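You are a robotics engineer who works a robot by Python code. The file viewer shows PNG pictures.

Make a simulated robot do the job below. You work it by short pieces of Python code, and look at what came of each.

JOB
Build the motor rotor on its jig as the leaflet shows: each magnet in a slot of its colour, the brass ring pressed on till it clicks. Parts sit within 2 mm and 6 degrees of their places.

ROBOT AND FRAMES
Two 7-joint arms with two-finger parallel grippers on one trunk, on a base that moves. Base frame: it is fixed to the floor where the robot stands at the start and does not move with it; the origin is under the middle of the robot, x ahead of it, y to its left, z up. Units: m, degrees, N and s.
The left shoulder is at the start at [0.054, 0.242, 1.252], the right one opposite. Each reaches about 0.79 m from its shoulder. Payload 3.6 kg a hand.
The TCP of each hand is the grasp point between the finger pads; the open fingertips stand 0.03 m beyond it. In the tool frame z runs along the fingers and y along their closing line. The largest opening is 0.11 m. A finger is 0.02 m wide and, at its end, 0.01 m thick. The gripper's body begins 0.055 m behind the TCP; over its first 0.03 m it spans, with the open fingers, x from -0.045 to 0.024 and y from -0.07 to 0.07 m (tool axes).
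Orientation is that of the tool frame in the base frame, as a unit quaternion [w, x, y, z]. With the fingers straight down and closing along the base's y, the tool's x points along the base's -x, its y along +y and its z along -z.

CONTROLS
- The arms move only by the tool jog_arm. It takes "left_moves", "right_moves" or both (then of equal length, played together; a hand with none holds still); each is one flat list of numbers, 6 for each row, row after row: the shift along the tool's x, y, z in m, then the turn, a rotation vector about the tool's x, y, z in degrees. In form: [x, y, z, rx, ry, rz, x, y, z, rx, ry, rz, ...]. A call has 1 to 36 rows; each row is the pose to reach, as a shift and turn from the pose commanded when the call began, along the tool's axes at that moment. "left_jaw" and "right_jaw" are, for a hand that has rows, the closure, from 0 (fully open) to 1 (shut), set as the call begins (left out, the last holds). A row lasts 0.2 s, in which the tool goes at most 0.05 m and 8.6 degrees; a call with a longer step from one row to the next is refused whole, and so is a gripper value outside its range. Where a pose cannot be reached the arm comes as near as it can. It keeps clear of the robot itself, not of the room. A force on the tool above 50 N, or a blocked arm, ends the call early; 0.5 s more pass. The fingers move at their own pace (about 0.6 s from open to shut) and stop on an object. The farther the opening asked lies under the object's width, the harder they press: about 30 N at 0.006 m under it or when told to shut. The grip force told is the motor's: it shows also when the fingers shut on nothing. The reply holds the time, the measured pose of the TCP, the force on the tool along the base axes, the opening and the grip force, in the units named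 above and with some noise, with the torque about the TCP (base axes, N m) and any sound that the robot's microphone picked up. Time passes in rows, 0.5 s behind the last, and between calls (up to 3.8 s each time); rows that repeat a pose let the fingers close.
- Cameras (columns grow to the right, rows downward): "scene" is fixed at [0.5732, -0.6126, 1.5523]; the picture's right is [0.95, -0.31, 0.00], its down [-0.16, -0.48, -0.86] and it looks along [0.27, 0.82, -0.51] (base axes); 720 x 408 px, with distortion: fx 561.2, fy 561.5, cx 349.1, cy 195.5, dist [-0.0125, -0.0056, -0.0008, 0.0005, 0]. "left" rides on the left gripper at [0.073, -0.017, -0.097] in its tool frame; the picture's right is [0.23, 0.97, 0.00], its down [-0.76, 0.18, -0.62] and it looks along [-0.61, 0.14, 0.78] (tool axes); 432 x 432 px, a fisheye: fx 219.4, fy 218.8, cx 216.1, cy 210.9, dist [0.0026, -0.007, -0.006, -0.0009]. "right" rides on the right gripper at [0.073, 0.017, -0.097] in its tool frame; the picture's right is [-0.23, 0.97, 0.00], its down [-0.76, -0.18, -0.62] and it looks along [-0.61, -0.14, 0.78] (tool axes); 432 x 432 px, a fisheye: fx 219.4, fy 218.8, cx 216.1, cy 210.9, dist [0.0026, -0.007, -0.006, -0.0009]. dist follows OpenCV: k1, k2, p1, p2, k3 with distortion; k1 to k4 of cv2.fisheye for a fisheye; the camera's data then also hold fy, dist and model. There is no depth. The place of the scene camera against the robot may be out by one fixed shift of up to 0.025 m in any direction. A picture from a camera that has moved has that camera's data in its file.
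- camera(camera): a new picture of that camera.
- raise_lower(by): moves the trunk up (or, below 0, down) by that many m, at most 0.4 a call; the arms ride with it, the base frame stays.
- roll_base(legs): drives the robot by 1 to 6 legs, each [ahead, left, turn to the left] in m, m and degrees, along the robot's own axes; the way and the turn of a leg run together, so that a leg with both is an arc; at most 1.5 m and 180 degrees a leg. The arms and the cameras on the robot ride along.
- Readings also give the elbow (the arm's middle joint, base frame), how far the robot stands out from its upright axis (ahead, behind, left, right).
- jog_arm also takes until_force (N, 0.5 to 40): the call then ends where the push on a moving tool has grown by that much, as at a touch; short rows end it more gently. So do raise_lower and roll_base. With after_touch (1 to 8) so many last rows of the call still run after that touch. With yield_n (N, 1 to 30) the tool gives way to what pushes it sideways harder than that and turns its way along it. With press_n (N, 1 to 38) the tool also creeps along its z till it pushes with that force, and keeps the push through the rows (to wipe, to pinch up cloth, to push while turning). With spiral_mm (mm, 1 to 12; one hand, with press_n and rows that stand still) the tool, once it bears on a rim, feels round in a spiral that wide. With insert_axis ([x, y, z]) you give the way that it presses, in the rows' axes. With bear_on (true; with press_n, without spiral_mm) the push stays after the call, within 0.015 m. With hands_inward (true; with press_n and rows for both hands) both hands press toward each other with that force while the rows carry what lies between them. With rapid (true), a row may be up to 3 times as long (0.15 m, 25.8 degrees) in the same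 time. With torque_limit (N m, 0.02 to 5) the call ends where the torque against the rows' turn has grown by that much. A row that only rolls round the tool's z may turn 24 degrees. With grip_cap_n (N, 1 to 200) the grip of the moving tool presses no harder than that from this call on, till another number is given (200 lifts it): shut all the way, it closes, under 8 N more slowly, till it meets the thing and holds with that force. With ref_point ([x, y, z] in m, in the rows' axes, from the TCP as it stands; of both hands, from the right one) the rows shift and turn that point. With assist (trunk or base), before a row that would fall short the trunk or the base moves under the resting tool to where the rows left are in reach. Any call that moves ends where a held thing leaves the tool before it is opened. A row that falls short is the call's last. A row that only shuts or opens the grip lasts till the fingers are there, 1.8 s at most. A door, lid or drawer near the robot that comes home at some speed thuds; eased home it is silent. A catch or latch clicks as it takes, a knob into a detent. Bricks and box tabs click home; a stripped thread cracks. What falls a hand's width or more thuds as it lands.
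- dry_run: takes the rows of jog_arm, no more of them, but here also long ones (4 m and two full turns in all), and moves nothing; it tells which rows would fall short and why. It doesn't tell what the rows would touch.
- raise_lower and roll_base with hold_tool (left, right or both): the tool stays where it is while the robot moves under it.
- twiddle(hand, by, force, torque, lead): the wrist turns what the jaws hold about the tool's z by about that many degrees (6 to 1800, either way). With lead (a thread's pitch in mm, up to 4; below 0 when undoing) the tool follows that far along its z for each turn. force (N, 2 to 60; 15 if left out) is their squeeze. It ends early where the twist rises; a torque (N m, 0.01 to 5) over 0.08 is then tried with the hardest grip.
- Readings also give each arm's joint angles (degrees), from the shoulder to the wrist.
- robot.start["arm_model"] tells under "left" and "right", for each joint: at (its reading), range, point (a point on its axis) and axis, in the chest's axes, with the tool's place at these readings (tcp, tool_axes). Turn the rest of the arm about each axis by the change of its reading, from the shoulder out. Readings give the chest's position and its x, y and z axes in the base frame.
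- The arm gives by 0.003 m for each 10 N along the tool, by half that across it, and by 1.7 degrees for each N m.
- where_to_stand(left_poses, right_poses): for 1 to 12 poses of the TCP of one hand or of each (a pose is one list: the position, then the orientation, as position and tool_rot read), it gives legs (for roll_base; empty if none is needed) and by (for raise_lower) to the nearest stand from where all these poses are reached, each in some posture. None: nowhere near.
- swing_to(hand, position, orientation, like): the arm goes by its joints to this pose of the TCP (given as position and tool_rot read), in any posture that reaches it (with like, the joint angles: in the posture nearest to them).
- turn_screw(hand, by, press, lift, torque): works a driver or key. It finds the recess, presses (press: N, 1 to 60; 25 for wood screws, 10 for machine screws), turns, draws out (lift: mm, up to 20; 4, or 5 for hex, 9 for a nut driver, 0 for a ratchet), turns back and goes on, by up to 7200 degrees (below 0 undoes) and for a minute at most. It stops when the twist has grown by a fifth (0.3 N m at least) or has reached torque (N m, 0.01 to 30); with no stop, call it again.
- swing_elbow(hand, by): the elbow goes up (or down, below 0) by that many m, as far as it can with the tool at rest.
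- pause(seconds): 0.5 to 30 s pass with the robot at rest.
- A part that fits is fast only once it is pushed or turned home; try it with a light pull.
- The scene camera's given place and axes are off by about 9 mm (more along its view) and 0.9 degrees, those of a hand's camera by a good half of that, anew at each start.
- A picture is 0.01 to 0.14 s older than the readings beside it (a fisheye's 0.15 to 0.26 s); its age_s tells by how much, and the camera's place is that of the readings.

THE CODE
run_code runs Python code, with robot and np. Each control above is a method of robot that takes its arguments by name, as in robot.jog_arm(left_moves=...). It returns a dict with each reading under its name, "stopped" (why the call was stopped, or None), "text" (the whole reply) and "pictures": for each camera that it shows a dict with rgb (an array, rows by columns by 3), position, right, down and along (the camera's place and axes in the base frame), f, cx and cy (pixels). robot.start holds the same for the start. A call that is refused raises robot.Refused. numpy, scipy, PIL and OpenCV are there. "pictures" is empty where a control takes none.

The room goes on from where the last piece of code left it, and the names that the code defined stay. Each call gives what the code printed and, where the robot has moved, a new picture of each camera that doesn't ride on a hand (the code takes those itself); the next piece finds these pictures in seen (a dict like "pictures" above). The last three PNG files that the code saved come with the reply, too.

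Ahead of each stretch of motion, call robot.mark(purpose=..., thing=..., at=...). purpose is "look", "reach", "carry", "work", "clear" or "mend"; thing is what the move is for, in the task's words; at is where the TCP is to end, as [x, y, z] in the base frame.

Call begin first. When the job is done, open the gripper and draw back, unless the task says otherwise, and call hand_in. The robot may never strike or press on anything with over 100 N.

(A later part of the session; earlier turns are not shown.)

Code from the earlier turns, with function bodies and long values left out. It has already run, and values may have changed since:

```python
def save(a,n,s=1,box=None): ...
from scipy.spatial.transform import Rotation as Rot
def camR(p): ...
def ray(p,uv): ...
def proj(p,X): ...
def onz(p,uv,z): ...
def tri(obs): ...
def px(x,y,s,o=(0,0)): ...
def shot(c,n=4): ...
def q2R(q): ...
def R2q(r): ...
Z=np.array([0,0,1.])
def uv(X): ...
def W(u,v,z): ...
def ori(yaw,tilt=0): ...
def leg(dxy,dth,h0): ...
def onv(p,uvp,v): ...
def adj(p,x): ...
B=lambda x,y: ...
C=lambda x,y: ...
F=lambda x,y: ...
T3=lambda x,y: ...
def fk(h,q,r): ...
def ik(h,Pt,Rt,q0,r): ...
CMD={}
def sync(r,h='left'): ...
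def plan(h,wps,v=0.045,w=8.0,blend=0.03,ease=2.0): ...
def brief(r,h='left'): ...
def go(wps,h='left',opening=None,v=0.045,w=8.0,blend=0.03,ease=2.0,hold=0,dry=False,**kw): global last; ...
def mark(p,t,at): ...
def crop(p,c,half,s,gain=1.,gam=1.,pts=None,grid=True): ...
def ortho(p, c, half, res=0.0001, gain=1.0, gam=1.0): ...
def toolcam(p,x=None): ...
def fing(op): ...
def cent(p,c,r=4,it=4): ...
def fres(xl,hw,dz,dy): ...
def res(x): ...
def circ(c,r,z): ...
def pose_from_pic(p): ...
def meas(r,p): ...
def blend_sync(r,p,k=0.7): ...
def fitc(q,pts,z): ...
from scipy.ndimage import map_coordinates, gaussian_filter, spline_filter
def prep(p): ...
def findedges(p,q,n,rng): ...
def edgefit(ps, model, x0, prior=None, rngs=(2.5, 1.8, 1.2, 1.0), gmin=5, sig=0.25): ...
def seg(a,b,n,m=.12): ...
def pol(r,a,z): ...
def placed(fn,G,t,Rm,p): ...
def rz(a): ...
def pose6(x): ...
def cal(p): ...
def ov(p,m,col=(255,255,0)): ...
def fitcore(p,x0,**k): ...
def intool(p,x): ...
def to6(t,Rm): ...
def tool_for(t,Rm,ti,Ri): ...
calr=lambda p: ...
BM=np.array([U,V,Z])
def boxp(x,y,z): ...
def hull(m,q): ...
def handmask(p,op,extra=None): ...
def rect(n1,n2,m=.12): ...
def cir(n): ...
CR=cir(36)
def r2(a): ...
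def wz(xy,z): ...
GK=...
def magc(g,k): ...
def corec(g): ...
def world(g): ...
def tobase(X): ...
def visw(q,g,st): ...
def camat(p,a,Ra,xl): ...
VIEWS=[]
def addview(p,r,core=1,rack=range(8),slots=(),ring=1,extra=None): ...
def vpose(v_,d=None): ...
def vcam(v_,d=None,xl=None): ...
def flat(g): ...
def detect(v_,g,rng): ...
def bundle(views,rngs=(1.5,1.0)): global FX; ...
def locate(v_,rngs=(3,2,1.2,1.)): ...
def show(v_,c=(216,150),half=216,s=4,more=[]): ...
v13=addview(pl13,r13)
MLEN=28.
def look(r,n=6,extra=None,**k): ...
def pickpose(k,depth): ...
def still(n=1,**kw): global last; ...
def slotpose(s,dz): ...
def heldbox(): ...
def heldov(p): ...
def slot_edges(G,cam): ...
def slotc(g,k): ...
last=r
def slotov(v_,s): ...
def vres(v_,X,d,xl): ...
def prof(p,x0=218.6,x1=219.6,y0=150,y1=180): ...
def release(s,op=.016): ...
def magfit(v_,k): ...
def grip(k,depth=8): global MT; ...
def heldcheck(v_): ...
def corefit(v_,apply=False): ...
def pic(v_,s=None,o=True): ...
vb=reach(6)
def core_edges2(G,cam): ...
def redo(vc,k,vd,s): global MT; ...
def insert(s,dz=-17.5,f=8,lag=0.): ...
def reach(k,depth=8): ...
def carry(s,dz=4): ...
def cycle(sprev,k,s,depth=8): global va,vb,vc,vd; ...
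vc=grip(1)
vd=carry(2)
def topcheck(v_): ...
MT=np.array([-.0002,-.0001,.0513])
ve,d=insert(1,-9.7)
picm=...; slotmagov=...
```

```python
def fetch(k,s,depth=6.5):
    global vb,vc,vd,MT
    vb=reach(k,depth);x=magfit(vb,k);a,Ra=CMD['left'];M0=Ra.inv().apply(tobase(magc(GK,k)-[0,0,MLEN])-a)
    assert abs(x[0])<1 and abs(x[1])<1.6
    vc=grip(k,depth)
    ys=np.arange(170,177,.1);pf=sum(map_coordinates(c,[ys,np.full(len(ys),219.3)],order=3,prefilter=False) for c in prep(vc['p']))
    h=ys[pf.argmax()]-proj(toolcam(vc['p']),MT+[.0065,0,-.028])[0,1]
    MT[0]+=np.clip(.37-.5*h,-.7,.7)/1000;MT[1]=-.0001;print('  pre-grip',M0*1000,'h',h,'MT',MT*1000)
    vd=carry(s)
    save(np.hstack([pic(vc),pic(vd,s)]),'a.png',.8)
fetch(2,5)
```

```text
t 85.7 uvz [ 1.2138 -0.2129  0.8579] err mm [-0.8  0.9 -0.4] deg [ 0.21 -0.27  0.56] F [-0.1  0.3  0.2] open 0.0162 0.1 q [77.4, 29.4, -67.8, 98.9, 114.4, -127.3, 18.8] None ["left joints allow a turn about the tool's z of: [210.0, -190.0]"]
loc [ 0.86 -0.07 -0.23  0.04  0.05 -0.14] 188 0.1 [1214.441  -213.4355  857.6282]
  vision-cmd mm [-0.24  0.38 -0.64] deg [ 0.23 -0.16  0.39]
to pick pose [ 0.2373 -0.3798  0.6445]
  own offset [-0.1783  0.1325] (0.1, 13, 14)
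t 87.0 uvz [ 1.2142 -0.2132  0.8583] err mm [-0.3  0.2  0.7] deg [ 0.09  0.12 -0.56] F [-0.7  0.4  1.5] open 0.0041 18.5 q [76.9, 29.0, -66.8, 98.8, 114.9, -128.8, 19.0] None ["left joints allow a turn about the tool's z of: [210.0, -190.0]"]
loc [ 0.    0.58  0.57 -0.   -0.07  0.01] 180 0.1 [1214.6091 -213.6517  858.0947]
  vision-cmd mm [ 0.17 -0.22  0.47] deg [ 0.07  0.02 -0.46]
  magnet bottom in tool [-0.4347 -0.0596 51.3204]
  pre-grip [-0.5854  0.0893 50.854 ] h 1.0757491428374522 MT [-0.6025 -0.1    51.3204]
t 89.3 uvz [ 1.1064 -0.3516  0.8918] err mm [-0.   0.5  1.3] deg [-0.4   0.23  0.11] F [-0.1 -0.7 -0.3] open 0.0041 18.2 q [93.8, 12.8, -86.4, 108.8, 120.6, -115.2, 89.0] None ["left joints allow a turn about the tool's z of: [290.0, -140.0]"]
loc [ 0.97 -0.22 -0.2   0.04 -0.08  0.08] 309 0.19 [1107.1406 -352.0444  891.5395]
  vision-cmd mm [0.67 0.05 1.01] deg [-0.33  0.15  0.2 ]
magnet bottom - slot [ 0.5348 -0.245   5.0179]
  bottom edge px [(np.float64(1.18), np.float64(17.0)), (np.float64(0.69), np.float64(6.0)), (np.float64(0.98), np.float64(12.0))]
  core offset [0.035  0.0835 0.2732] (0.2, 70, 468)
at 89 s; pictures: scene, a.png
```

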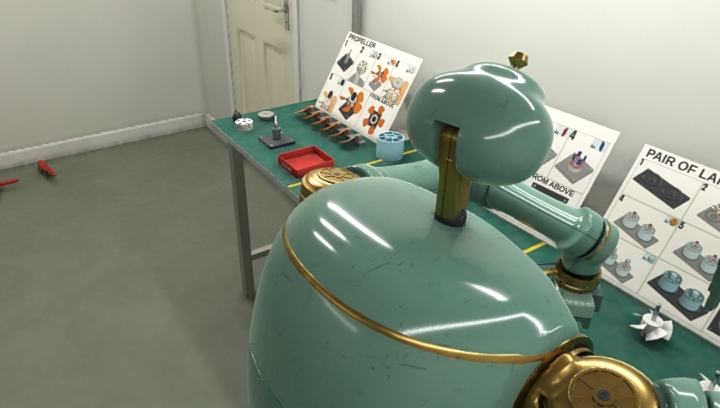

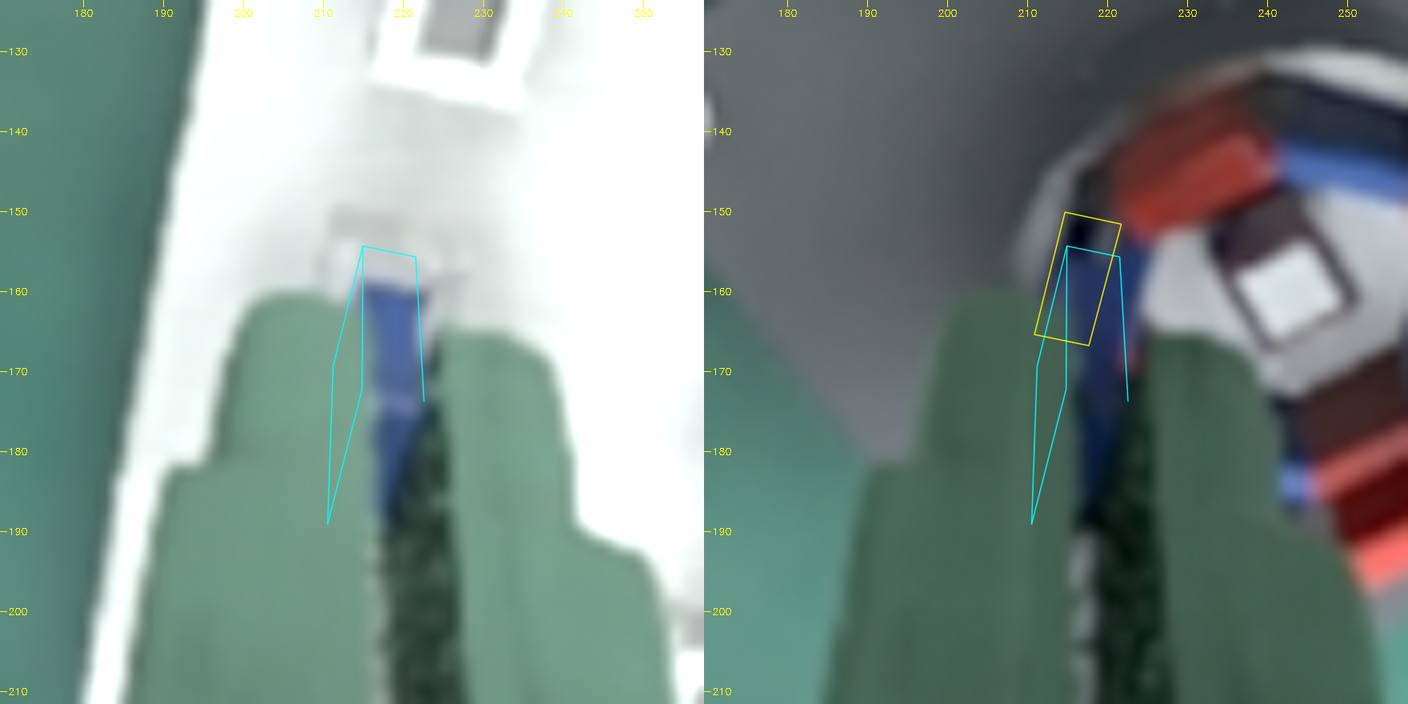

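```python
corefit(vd,apply=True);MT[0]-=.00015;MT[2]-=.0002
ve,d=insert(5,-9.5)
if d[2]<-7.3 and last['stopped'] is None:
    va=release(5);save(picm(va),'b.png')
    fetch(5,3)
```

```text
core offset [0.035  0.0835 0.2732] (0.2, 70, 468)
t 90.8 uvz [ 1.1052 -0.3517  0.878 ] err mm [-1.3  0.3  1.2] deg [ 0.    0.   -0.05] F [-0.6 -0.  -1. ] open 0.0041 18.6 q [92.1, 12.8, -87.4, 108.6, 118.1, -114.6, 88.5] None ["left joints allow a turn about the tool's z of: [280.0, -140.0]"]
loc [ 0.31 -0.37  0.25  0.08 -0.04 -0.08] 278 0.13 [1106.218  -351.4893  877.5983]
  vision-cmd mm [-0.26  0.5   0.77] deg [ 0.14 -0.07 -0.13]
magnet bottom - slot [-0.1945  0.62   -8.727 ] by reading -8.98020717660836
  core offset [-0.0696  0.0111 -0.5874] (0.19, 58, 468)
t 91.5 uvz [ 1.1068 -0.3517  0.8769] err mm [ 0.6 -0.2 -0.7] deg [0.02 0.11 0.08] F [ 0.4  0.5 -0.2] open 0.0161 0.0 q [92.1, 12.7, -87.5, 108.5, 118.2, -114.6, 88.5] None ["left joints allow a turn about the tool's z of: [280.0, -140.0]"]
loc [ 0.22 -0.83  0.06  0.02 -0.06  0.01] 290 0.14 [1106.4168 -352.4185  877.1564]
  vision-cmd mm [ 0.2  -0.93 -0.44] deg [0.01 0.05 0.01]
t 94.0 uvz [ 1.2577 -0.176   0.8595] err mm [-0.8  1.6  1.2] deg [0.  0.  0.3] F [ 0.2 -0.5 -1.3] open 0.0161 0.2 q [78.3, 30.1, -65.0, 88.8, 112.9, -126.0, 6.7] None ["left joints allow a turn about the tool's z of: [190.0, -180.0]"]
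loc [ 0.47  0.09 -0.18 -0.01  0.02 -0.13] 163 0.11 [1258.0127 -176.4185  859.3969]
  vision-cmd mm [-0.49  1.23  1.12] deg [ 0.02 -0.02  0.15]
to pick pose [ 0.4908 -1.2281 -1.1242]
  own offset [-0.0707  0.0236] (0.1, 14, 14)
t 95.4 uvz [ 1.2582 -0.1776  0.8583] err mm [-0.3  0.   0. ] deg [-0.09 -0.07 -0.02] F [ 0.4  0.1 -0.6] open 0.0042 18.9 q [78.1, 29.8, -64.8, 88.6, 112.4, -125.7, 6.2] None ["left joints allow a turn about the tool's z of: [190.0, -180.0]"]
loc [ 0.02  0.   -0.11 -0.01 -0.04 -0.08] 144 0.11 [1258.6344 -178.1086  857.8191]
  vision-cmd mm [ 0.13 -0.46 -0.45] deg [-0.09 -0.16 -0.09]
  magnet bottom in tool [ 0.5474 -0.2711 51.0449]
  pre-grip [-1.2472  0.4654 52.624 ] h 2.2001577732434328 MT [-0.1526 -0.1    51.0449]
t 97.9 uvz [ 1.1057 -0.3216  0.8895] err mm [-1.1 -0.4 -0.7] deg [ 0.06 -0.22  0.06] F [-0.3  0.6  0.2] open 0.0042 18.0 q [82.2, 16.5, -75.0, 113.6, 124.3, -133.8, 7.2] None ["left joints allow a turn about the tool's z of: [200.0, -240.0]"]
loc [ 0.3   0.33 -0.35  0.03 -0.07 -0.09] 240 0.1 [1105.6903 -321.4255  889.0945]
  vision-cmd mm [-1.12 -0.21 -1.15] deg [ 0.06 -0.33 -0.1 ]
magnet bottom - slot [-0.8224 -0.1584  2.8452]
  bottom edge px [(np.float64(0.59), np.float64(34.0)), (np.float64(0.88), np.float64(28.0)), (np.float64(1.08), np.float64(14.0))]
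  core offset [ 0.0941 -0.0083 -0.4532] (0.1, 65, 468)
at 98 s; pictures: scene, b.png, a.png
```

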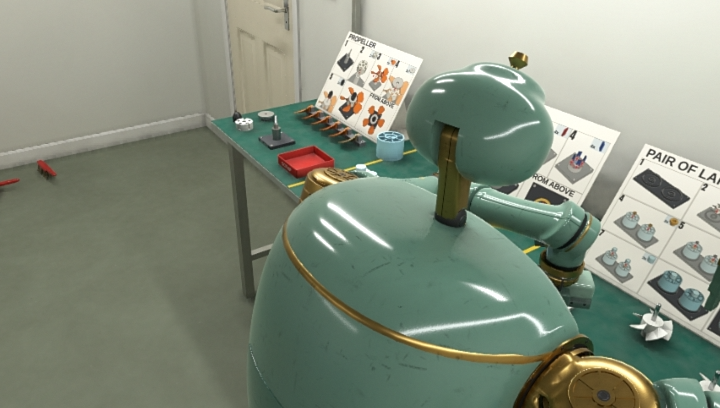

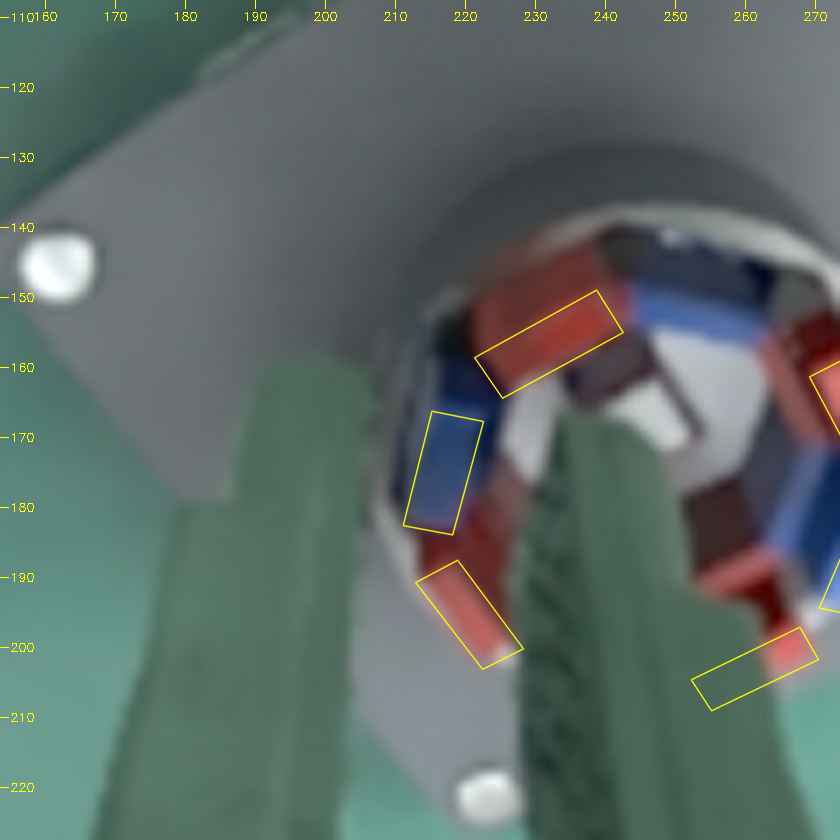

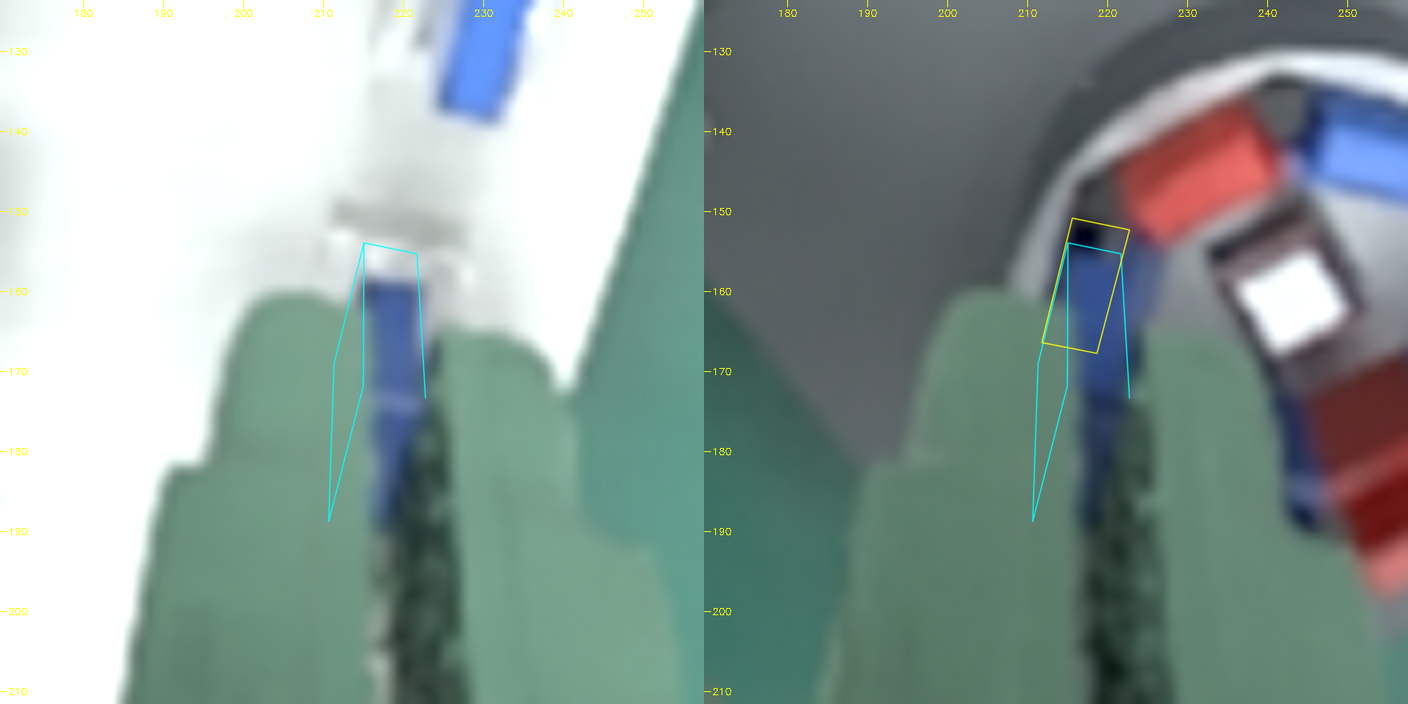

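```python
corefit(vd,apply=True);MT[0]-=.00005
ve,d=insert(3,-9.4)
if d[2]<-7.2 and last['stopped'] is None:
    va=release(3);save(picm(va),'b.png')
    fetch(4,7)
```

```text
core offset [ 0.0941 -0.0083 -0.4532] (0.1, 65, 468)
t 99.2 uvz [ 1.1072 -0.3198  0.8769] err mm [0.1 1.3 0.1] deg [-0.23  0.41  0.41] F [ 0.2 -0.3 -0.6] open 0.0042 18.2 q [79.2, 16.6, -74.0, 112.7, 122.6, -134.7, 6.0] None ["left joints allow a turn about the tool's z of: [190.0, -240.0]"]
loc [ 0.75 -0.22  1.25  0.05 -0.06  0.04] 231 0.1 [1107.9518 -320.6534  878.7522]
  vision-cmd mm [0.89 0.41 1.9 ] deg [-0.18  0.41  0.41]
magnet bottom - slot [ 0.5269  0.2513 -7.4936] by reading -8.747389622987043
  core offset [ 0.0541  0.0038 -0.1837] (0.1, 55, 468)
t 99.8 uvz [ 1.1094 -0.3203  0.8779] err mm [ 1.5  0.4 -0.9] deg [0.03 0.15 0.01] F [ 0.4  0.3 -0.4] open 0.0161 0.1 q [79.3, 16.6, -74.0, 112.6, 122.8, -134.7, 5.9] None ["left joints allow a turn about the tool's z of: [190.0, -240.0]"]
loc [ 0.02 -0.07  0.35 -0.03 -0.06  0.06] 232 0.1 [1108.4101 -320.3833  877.6118]
  vision-cmd mm [ 0.46  0.27 -1.14] deg [0.02 0.09 0.  ]
t 102.4 uvz [ 1.2582 -0.1421  0.8587] err mm [-0.2 -0.5  0.4] deg [ 0.14 -0.18 -0.27] F [-0.2 -0.3  0. ] open 0.0161 0.1 q [76.1, 33.9, -61.6, 89.9, 112.9, -127.5, 3.3] None ["left joints allow a turn about the tool's z of: [190.0, -180.0]"]
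loc [ 0.53  0.23  0.75  0.04  0.   -0.02] 100 0.1 [1258.6505 -142.2939  859.3522]
  vision-cmd mm [ 0.3  -0.63  1.08] deg [ 0.23 -0.12 -0.31]
to pick pose [-0.3007  0.6283 -1.0794]
  own offset [-0.0334  0.2827] (0.1, 14, 14)
t 103.6 uvz [ 1.2589 -0.1417  0.8582] err mm [ 0.6 -0.1 -0.1] deg [-0.16  0.02  0.14] F [ 0.2 -0.1  2. ] open 0.0043 18.8 q [76.0, 34.1, -61.4, 89.8, 113.0, -127.2, 3.2] None ["left joints allow a turn about the tool's z of: [190.0, -180.0]"]
loc [ 0.01  0.23  0.18  0.01  0.02 -0.05] 82 0.1 [1258.5509 -141.9749  858.3314]
  vision-cmd mm [ 0.2  -0.31  0.06] deg [-0.09  0.1   0.02]
  magnet bottom in tool [ 0.3875 -0.1077 51.5584]
  pre-grip [ 0.4153 -0.4124 52.5808] h 0.3687348900355687 MT [ 0.5732 -0.1    51.5584]
t 106.3 uvz [ 1.1399 -0.3526  0.8898] err mm [ 2.   0.3 -1. ] deg [-0.11 -0.03 -0.06] F [-0.2 -0.3  0.3] open 0.0043 18.9 q [81.5, 9.9, -72.7, 102.2, 122.4, -135.7, 2.1] None ["left joints allow a turn about the tool's z of: [190.0, -240.0]"]
loc [-0.12 -0.12 -0.28 -0.04 -0.11  0.05] 240 0.1 [1138.1852 -353.1167  890.1551]
  vision-cmd mm [ 0.28 -0.23 -0.61] deg [-0.12 -0.18 -0.01]
magnet bottom - slot [ 0.4392 -0.3413  3.3929]
  bottom edge px [(np.float64(0.39), np.float64(41.0)), (np.float64(0.2), np.float64(32.0)), (np.float64(0.2), np.float64(20.0))]
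  core offset [0.0245 0.0244 0.5582] (0.19, 62, 468)
at 106 s; pictures: scene, b.png, a.png
```

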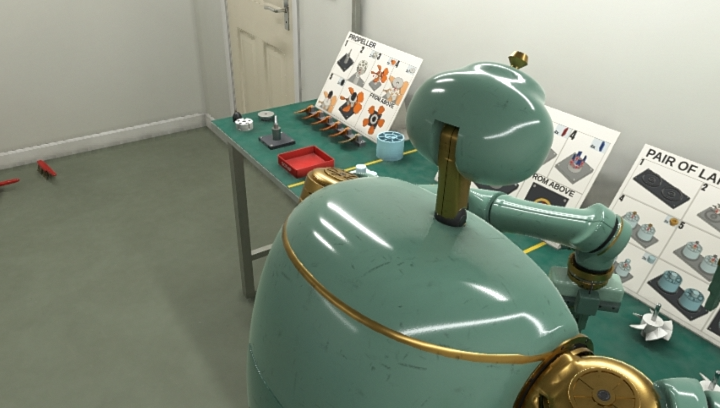

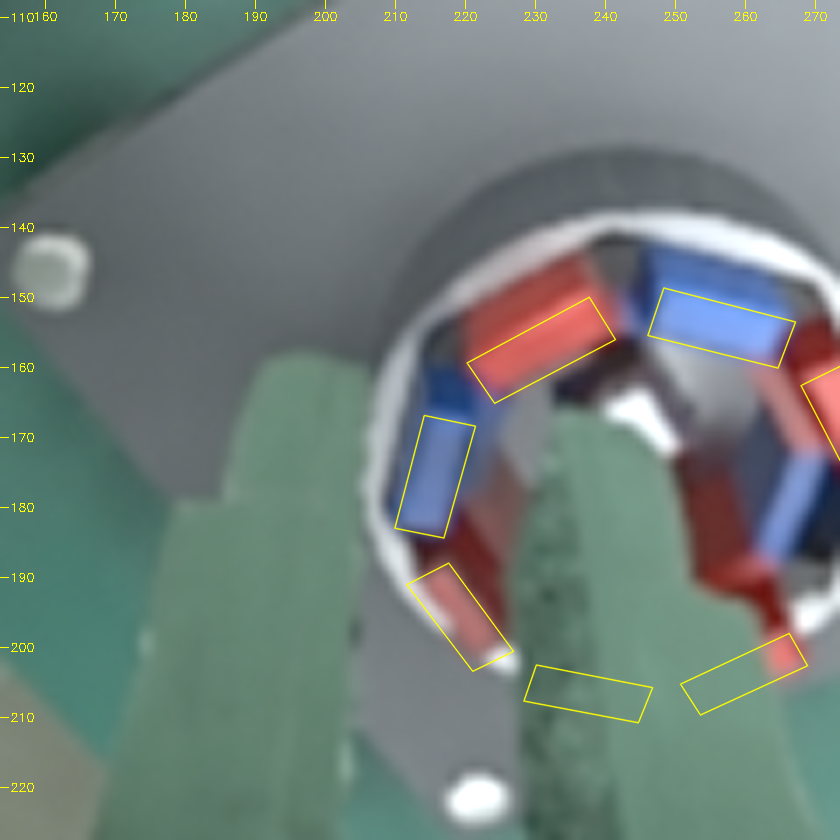

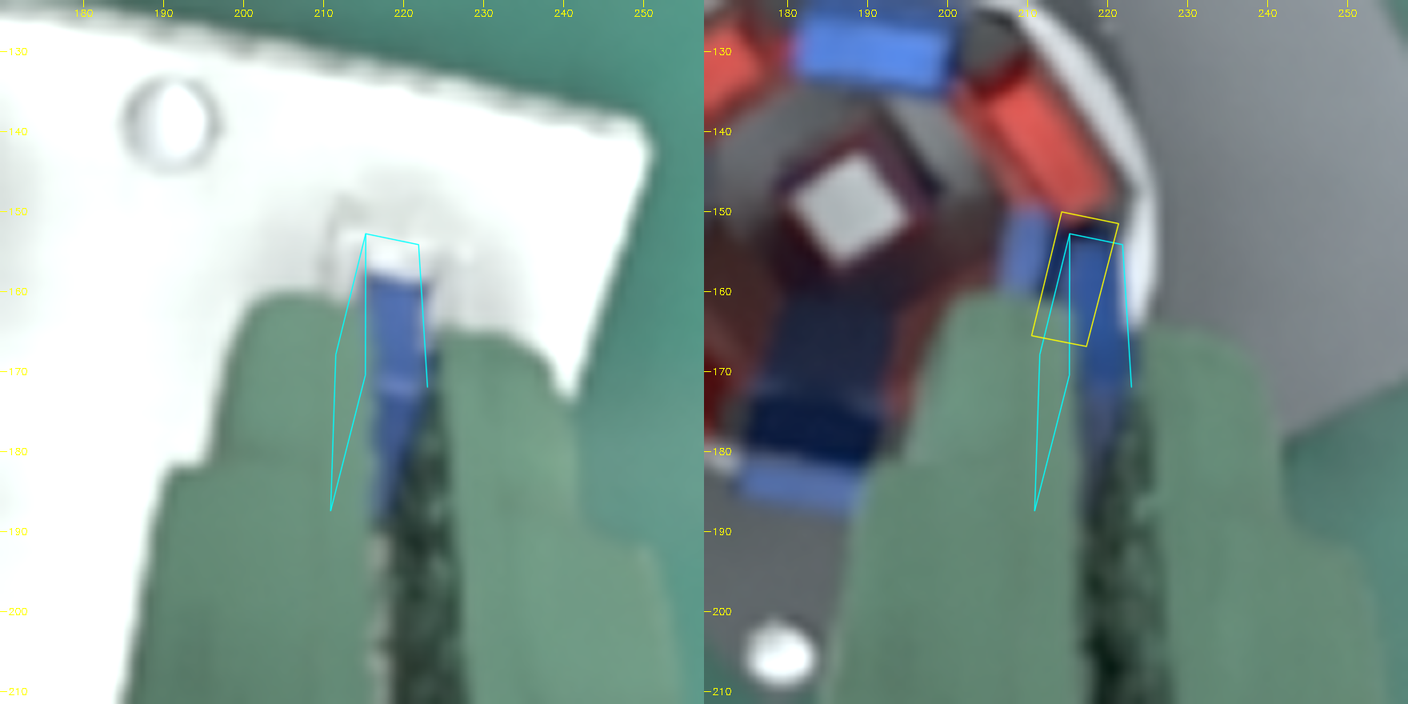

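```python
corefit(vd,apply=True);MT[0]+=.0001
ve,d=insert(7,-9.8)
if d[2]<-7.2 and last['stopped'] is None:
    va=release(7);corefit(va,apply=True)
    prX=shot('right',6)
    save(np.hstack([crop(va['p'],(196,160),60,7,1.3,.7,sum([slotmagov(va,s,10) for s in range(8)],[])),crop(prX,(365,80),42,10,1.2,.8)]),'b.png')
    # ring side profile
    q=vcam(v13);cr=np.array([GK['gu'],GK['gv']])/1000
    save(np.hstack([crop(v['p'],proj(vcam(v),W(*cr,.808))[0],42,10,1.5,.6,[(proj(vcam(v),circ(cr,r_,GK['gz']/1000-h)),col) for r_,h,col in ((.02924,.0114,(255,0,0)),(.021,.003,(0,255,255)))]) for v in (v13,VIEWS[3])]),'a.png')
```

```text
core offset [0.0245 0.0244 0.5582] (0.19, 62, 468)
t 107.6 uvz [ 1.1375 -0.3524  0.878 ] err mm [-0.5  0.4  1. ] deg [ 0.03 -0.11 -0.14] F [-0.1 -0.4 -0.7] open 0.0043 18.5 q [79.4, 10.0, -72.8, 102.0, 119.7, -135.1, 1.2] None ["left joints allow a turn about the tool's z of: [190.0, -240.0]"]
loc [ 0.06 -0.    0.85 -0.01 -0.08  0.01] 233 0.1 [1137.3621 -352.8835  877.6487]
  vision-cmd mm [-0.66 -0.1   0.69] deg [-0.01 -0.17 -0.1 ]
magnet bottom - slot [-0.5045 -0.1141 -9.1126] by reading -9.965205611652209
  core offset [ 0.021  -0.0691 -0.3678] (0.11, 57, 468)
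t 108.2 uvz [ 1.1371 -0.3529  0.8775] err mm [-0.3  0.  -0.1] deg [ 0.04  0.06 -0.05] F [ 0.9 -0.1 -0.1] open 0.016 0.1 q [78.9, 9.8, -72.1, 102.2, 120.3, -136.5, 2.2] None ["left joints allow a turn about the tool's z of: [190.0, -240.0]"]
loc [-0.44  0.47 -0.64 -0.09 -0.03  0.1 ] 222 0.11 [1137.296  -352.5052  876.8432]
  vision-cmd mm [-0.07  0.38 -0.81] deg [-0.09  0.09  0.1 ]
  core offset [-0.0365 -0.0929  0.5162] (0.1, 51, 468)
at 108 s; pictures: scene, b.png, a.png
```

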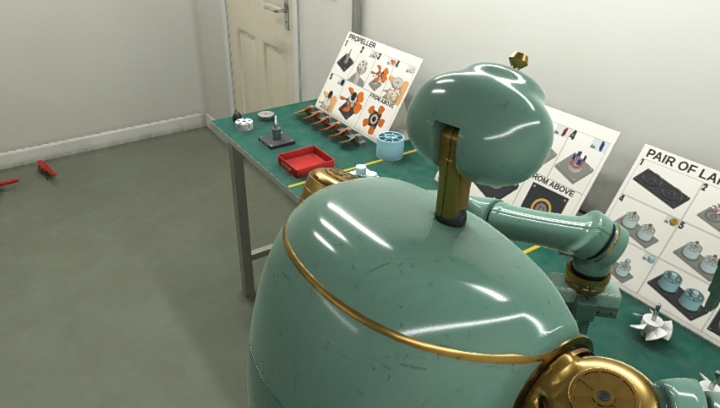

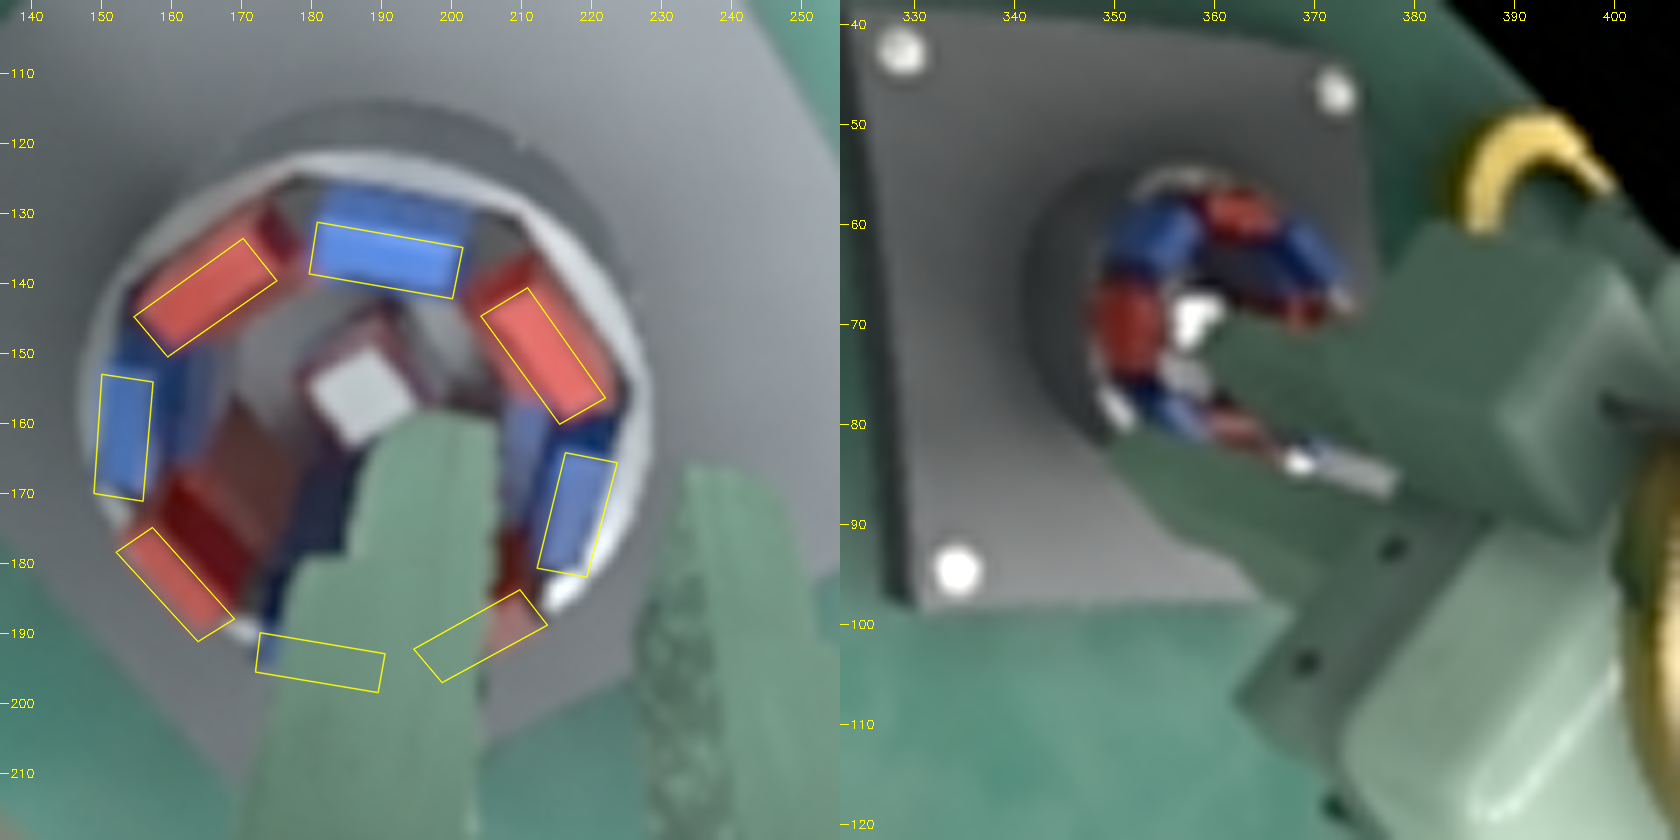

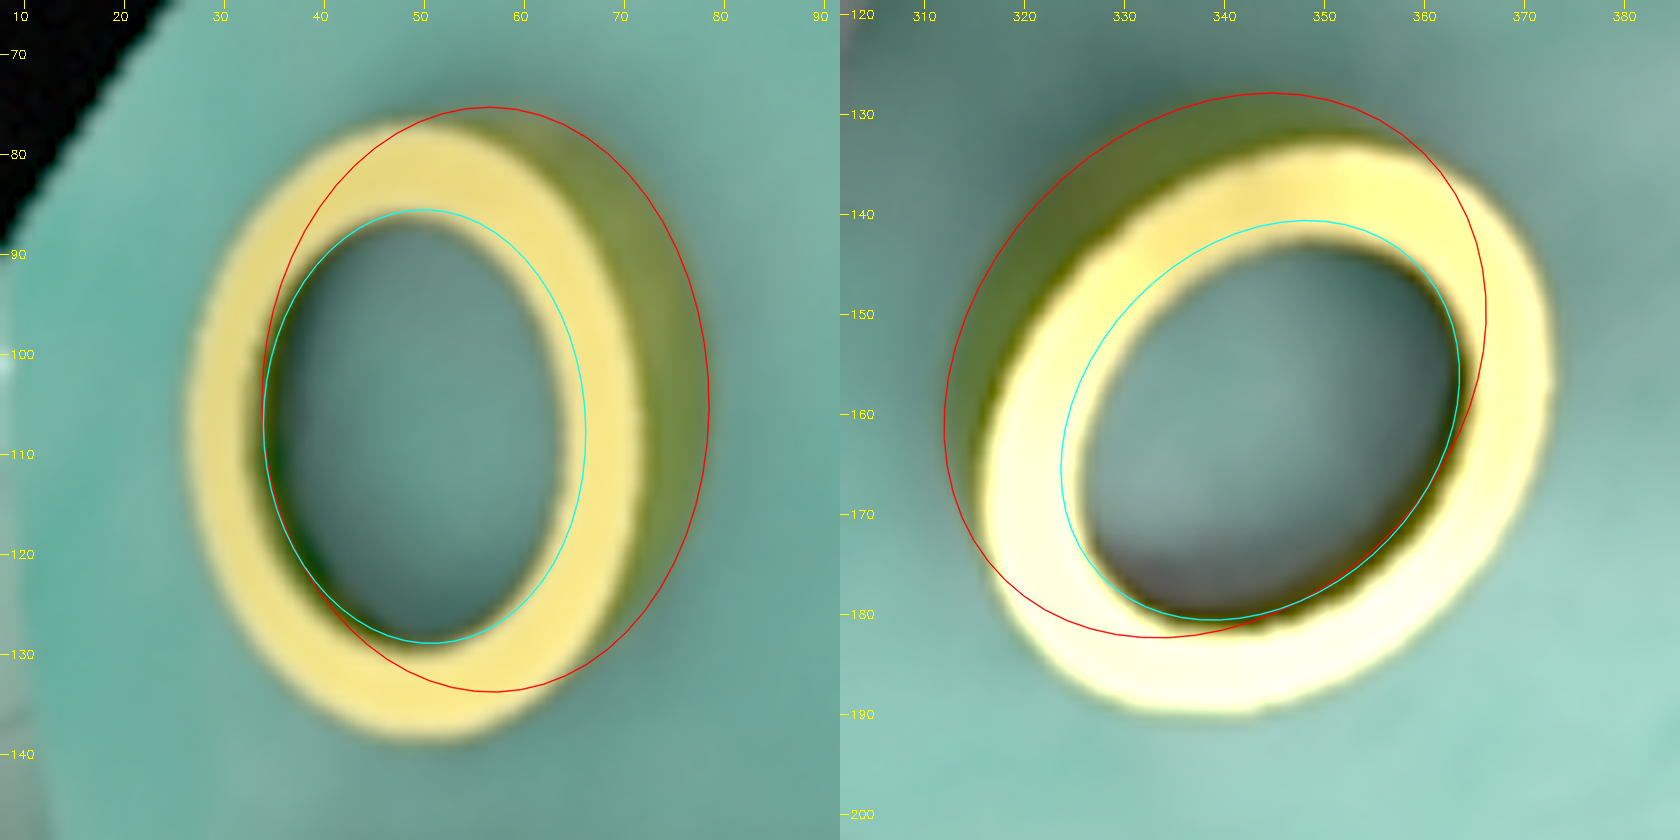

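```python
def ringfit(v_,c0,free=False,rngs=(3,2,1.2,1)):
    q=vcam(v_);m=handmask(v_['p'],last['left_opening'])
    def mod(x):
        A=Rot.from_rotvec(np.radians([x[3],x[4],0])).as_matrix().T
        X=tobase(np.vstack([wz(CR[0]*GK[k],0) for k in('go','gi')])@A+x[:3]);c=np.clip(proj(q,X).round().astype(int),0,431)
        return [(X,np.tile(CR[1],(2,1))@A@BM,1.*(m[c[:,1],c[:,0]]==0))]
    x,e=edgefit([q],mod,np.r_[c0,0,0],None if free else (lambda x:np.r_[x[2]-c0[2],x[3:]]/.02),rngs=rngs);print('  ring',x,e);return x
RC=np.array([GK['gu'],GK['gv'],GK['gz']])
P0,O0=CMD['left'];OR=ori(15.3-135);g=tobase(np.r_[RC[:2],833.6]);pre=g+.022*Z
mark('reach','brass ring',g)
r=go([(np.r_[P0[:2],.893],O0),(np.r_[g[:2],.893],OR),(pre,OR)],opening=.078,blend=.025,v=.035,hold=1)
vr=look(r);x=ringfit(vr,RC);save(show(vr)[250:1300],'a.png')
```

```text
t 110.0 uvz [ 1.101  -0.225   0.8571] err mm [1.3 0.9 1.5] deg [-0.06  0.22  0.11] F [0.2 0.4 0.4] open 0.0781 0.1 q [70.6, 33.5, -67.9, 124.2, 120.5, -136.0, -1.5] None ["left joints allow a turn about the tool's z of: [180.0, -190.0]"]
loc [-0.59 -0.09  1.17 -0.06  0.07 -0.02] 179 0.1 [1099.9445 -225.9089  857.5419]
  vision-cmd mm [ 0.19 -0.    1.94] deg [-0.06  0.25  0.1 ]
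  ring [1099.7543 -225.9253  812.249    -0.0002    0.0013] (0.1, 72, 72)
at 110 s; pictures: scene, a.png
```

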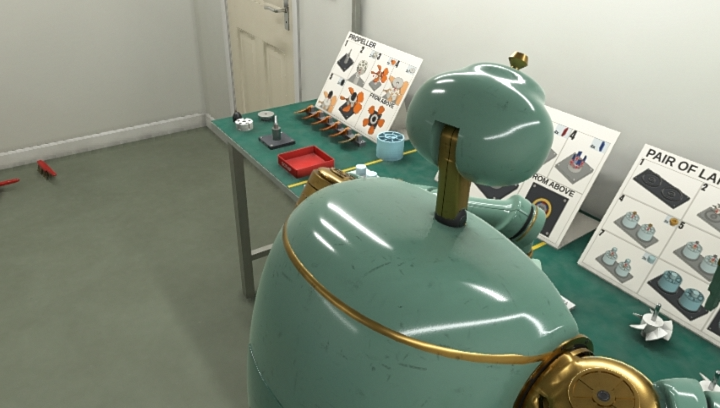

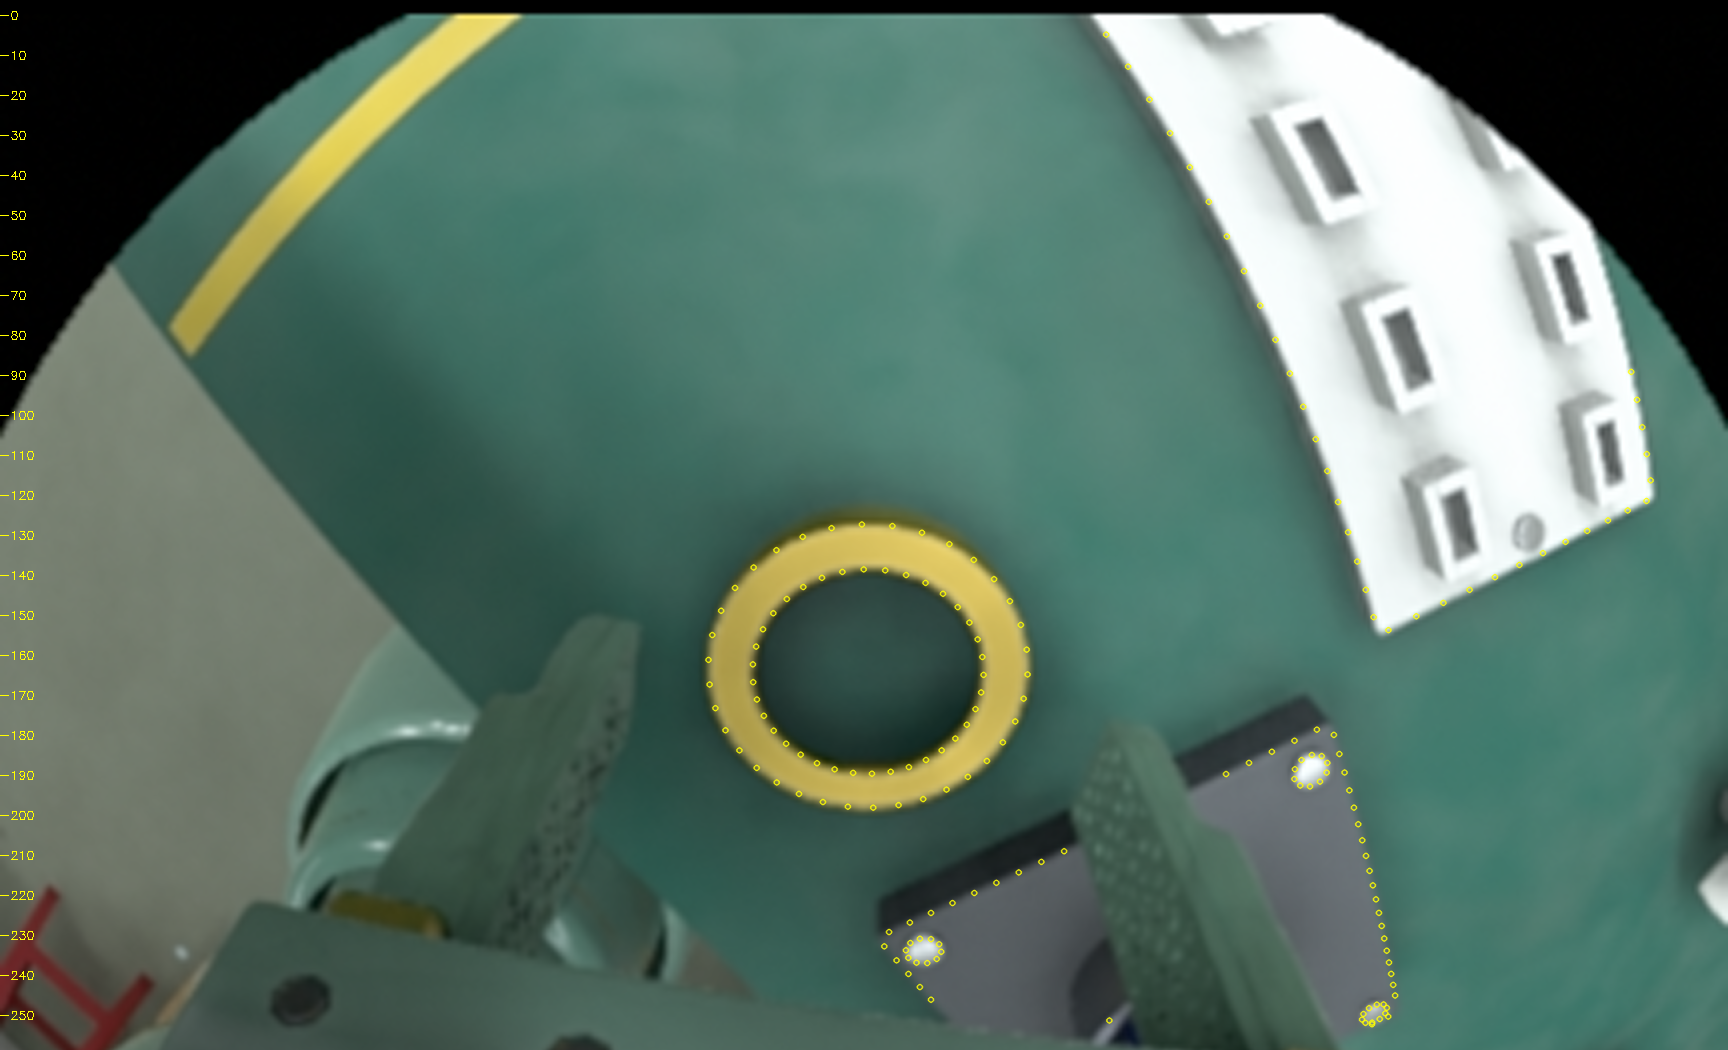

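```python
a,Ra=CMD['left'];CMD['left']=(a-.001*Z,Ra)
r=go([(g,OR)],v=.012,hold=1)
vr2=look(r);x=ringfit(vr2,RC)
assert np.abs(x[:2]-RC[:2]).max()<1.5 and len(vr2['E'][0])>100
r=still(1,left_jaw=1.,grip_cap_n=35)
assert .054<r['left_opening']<.06
vr3=look(r,ring=0);x=ringfit(vr3,RC,True);a,Ra=CMD['left'];RT=Ra.inv().apply(tobase(x[:3])-a);print('RT',RT*1000)
def ringbox(): return [np.vstack([wz(CR[0]*.0295,z) for z in (0,.0115)])+RT]
def ringpose(dz): return tobase(corec(GK)+[0,0,11.2+dz])-OR.apply(RT)
Pt=ringpose(14);zc=Pt[2]+.014
mark('carry','brass ring',ringpose(1))
r=go([(np.r_[a[:2],zc],OR),(np.r_[Pt[:2],zc],OR),(Pt,OR)],blend=.025,v=.03,hold=2)
vr4=look(r,ring=0,extra=ringbox());a,Ra=CMD['left'];x=ringfit(vr4,uv(a+Ra.apply(RT))*1000,True);print('ring - core',x[:3]-corec(GK),'RT',Ra.inv().apply(tobase(x[:3])-a)*1000)
save(show(vr4)[250:1300],'a.png');save(crop(vr4['p'],(216,172),55,9,1.2,.8),'b.png')
```

```text
t 111.1 uvz [ 1.1013 -0.2258  0.8342] err mm [1.6 0.1 0.6] deg [ 0.47  0.01 -0.04] F [-0.6  0.3  0.4] open 0.0781 0.0 q [66.6, 33.1, -67.8, 123.1, 115.3, -135.4, -4.1] None ["left joints allow a turn about the tool's z of: [180.0, -190.0]"]
loc [-0.16  0.52  0.73 -0.03  0.02 -0.  ] 141 0.1 [1100.0379 -225.6168  834.6318]
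  vision-cmd mm [0.28 0.29 1.03] deg [ 0.46  0.07 -0.02]
  ring [1099.7634 -225.9328  812.2506   -0.0008    0.0017] (0.1, 72, 72)
t 112.2 uvz [ 1.1009 -0.2251  0.8322] err mm [ 0.9  0.5 -2.4] deg [-0.1  -0.09 -0.02] F [-1.2 -0.7  0.3] open 0.0566 30.8 q [66.5, 33.1, -67.8, 123.3, 115.0, -135.2, -4.1] None ["left joints allow a turn about the tool's z of: [180.0, -190.0]"]
loc [-0.73 -0.63  0.95 -0.02  0.04 -0.01] 67 0.1 [1099.3584 -226.5147  832.9367]
  vision-cmd mm [-0.68 -0.9  -1.7 ] deg [-0.09 -0.09  0.03]
  ring [1099.414  -226.1913  812.72      0.3609   -0.2132] (0.11, 62, 72)
RT [ 0.1708 -0.1026 20.2184]
t 114.5 uvz [ 1.125  -0.3368  0.8812] err mm [2.5 0.2 0.6] deg [-0.14  0.08 -0.04] F [ 0.6  0.4 -0.4] open 0.0566 29.8 q [79.8, 13.2, -73.1, 107.6, 122.1, -135.6, 3.9] None ["left joints allow a turn about the tool's z of: [190.0, -240.0]"]
loc [-0.7   0.25  0.91  0.01 -0.03  0.16] 104 0.11 [1123.0392 -337.4219  881.4556]
  vision-cmd mm [ 0.55 -0.39  0.83] deg [-0.11  0.01  0.14]
  ring [1123.0263 -337.3277  861.1607   -0.2793   -0.2852] (0.18, 62, 72)
ring - core [ 0.4923 -0.487  25.9565] RT [ 0.0874 -0.1023 20.2946]
at 115 s; pictures: scene, a.png, b.png
```

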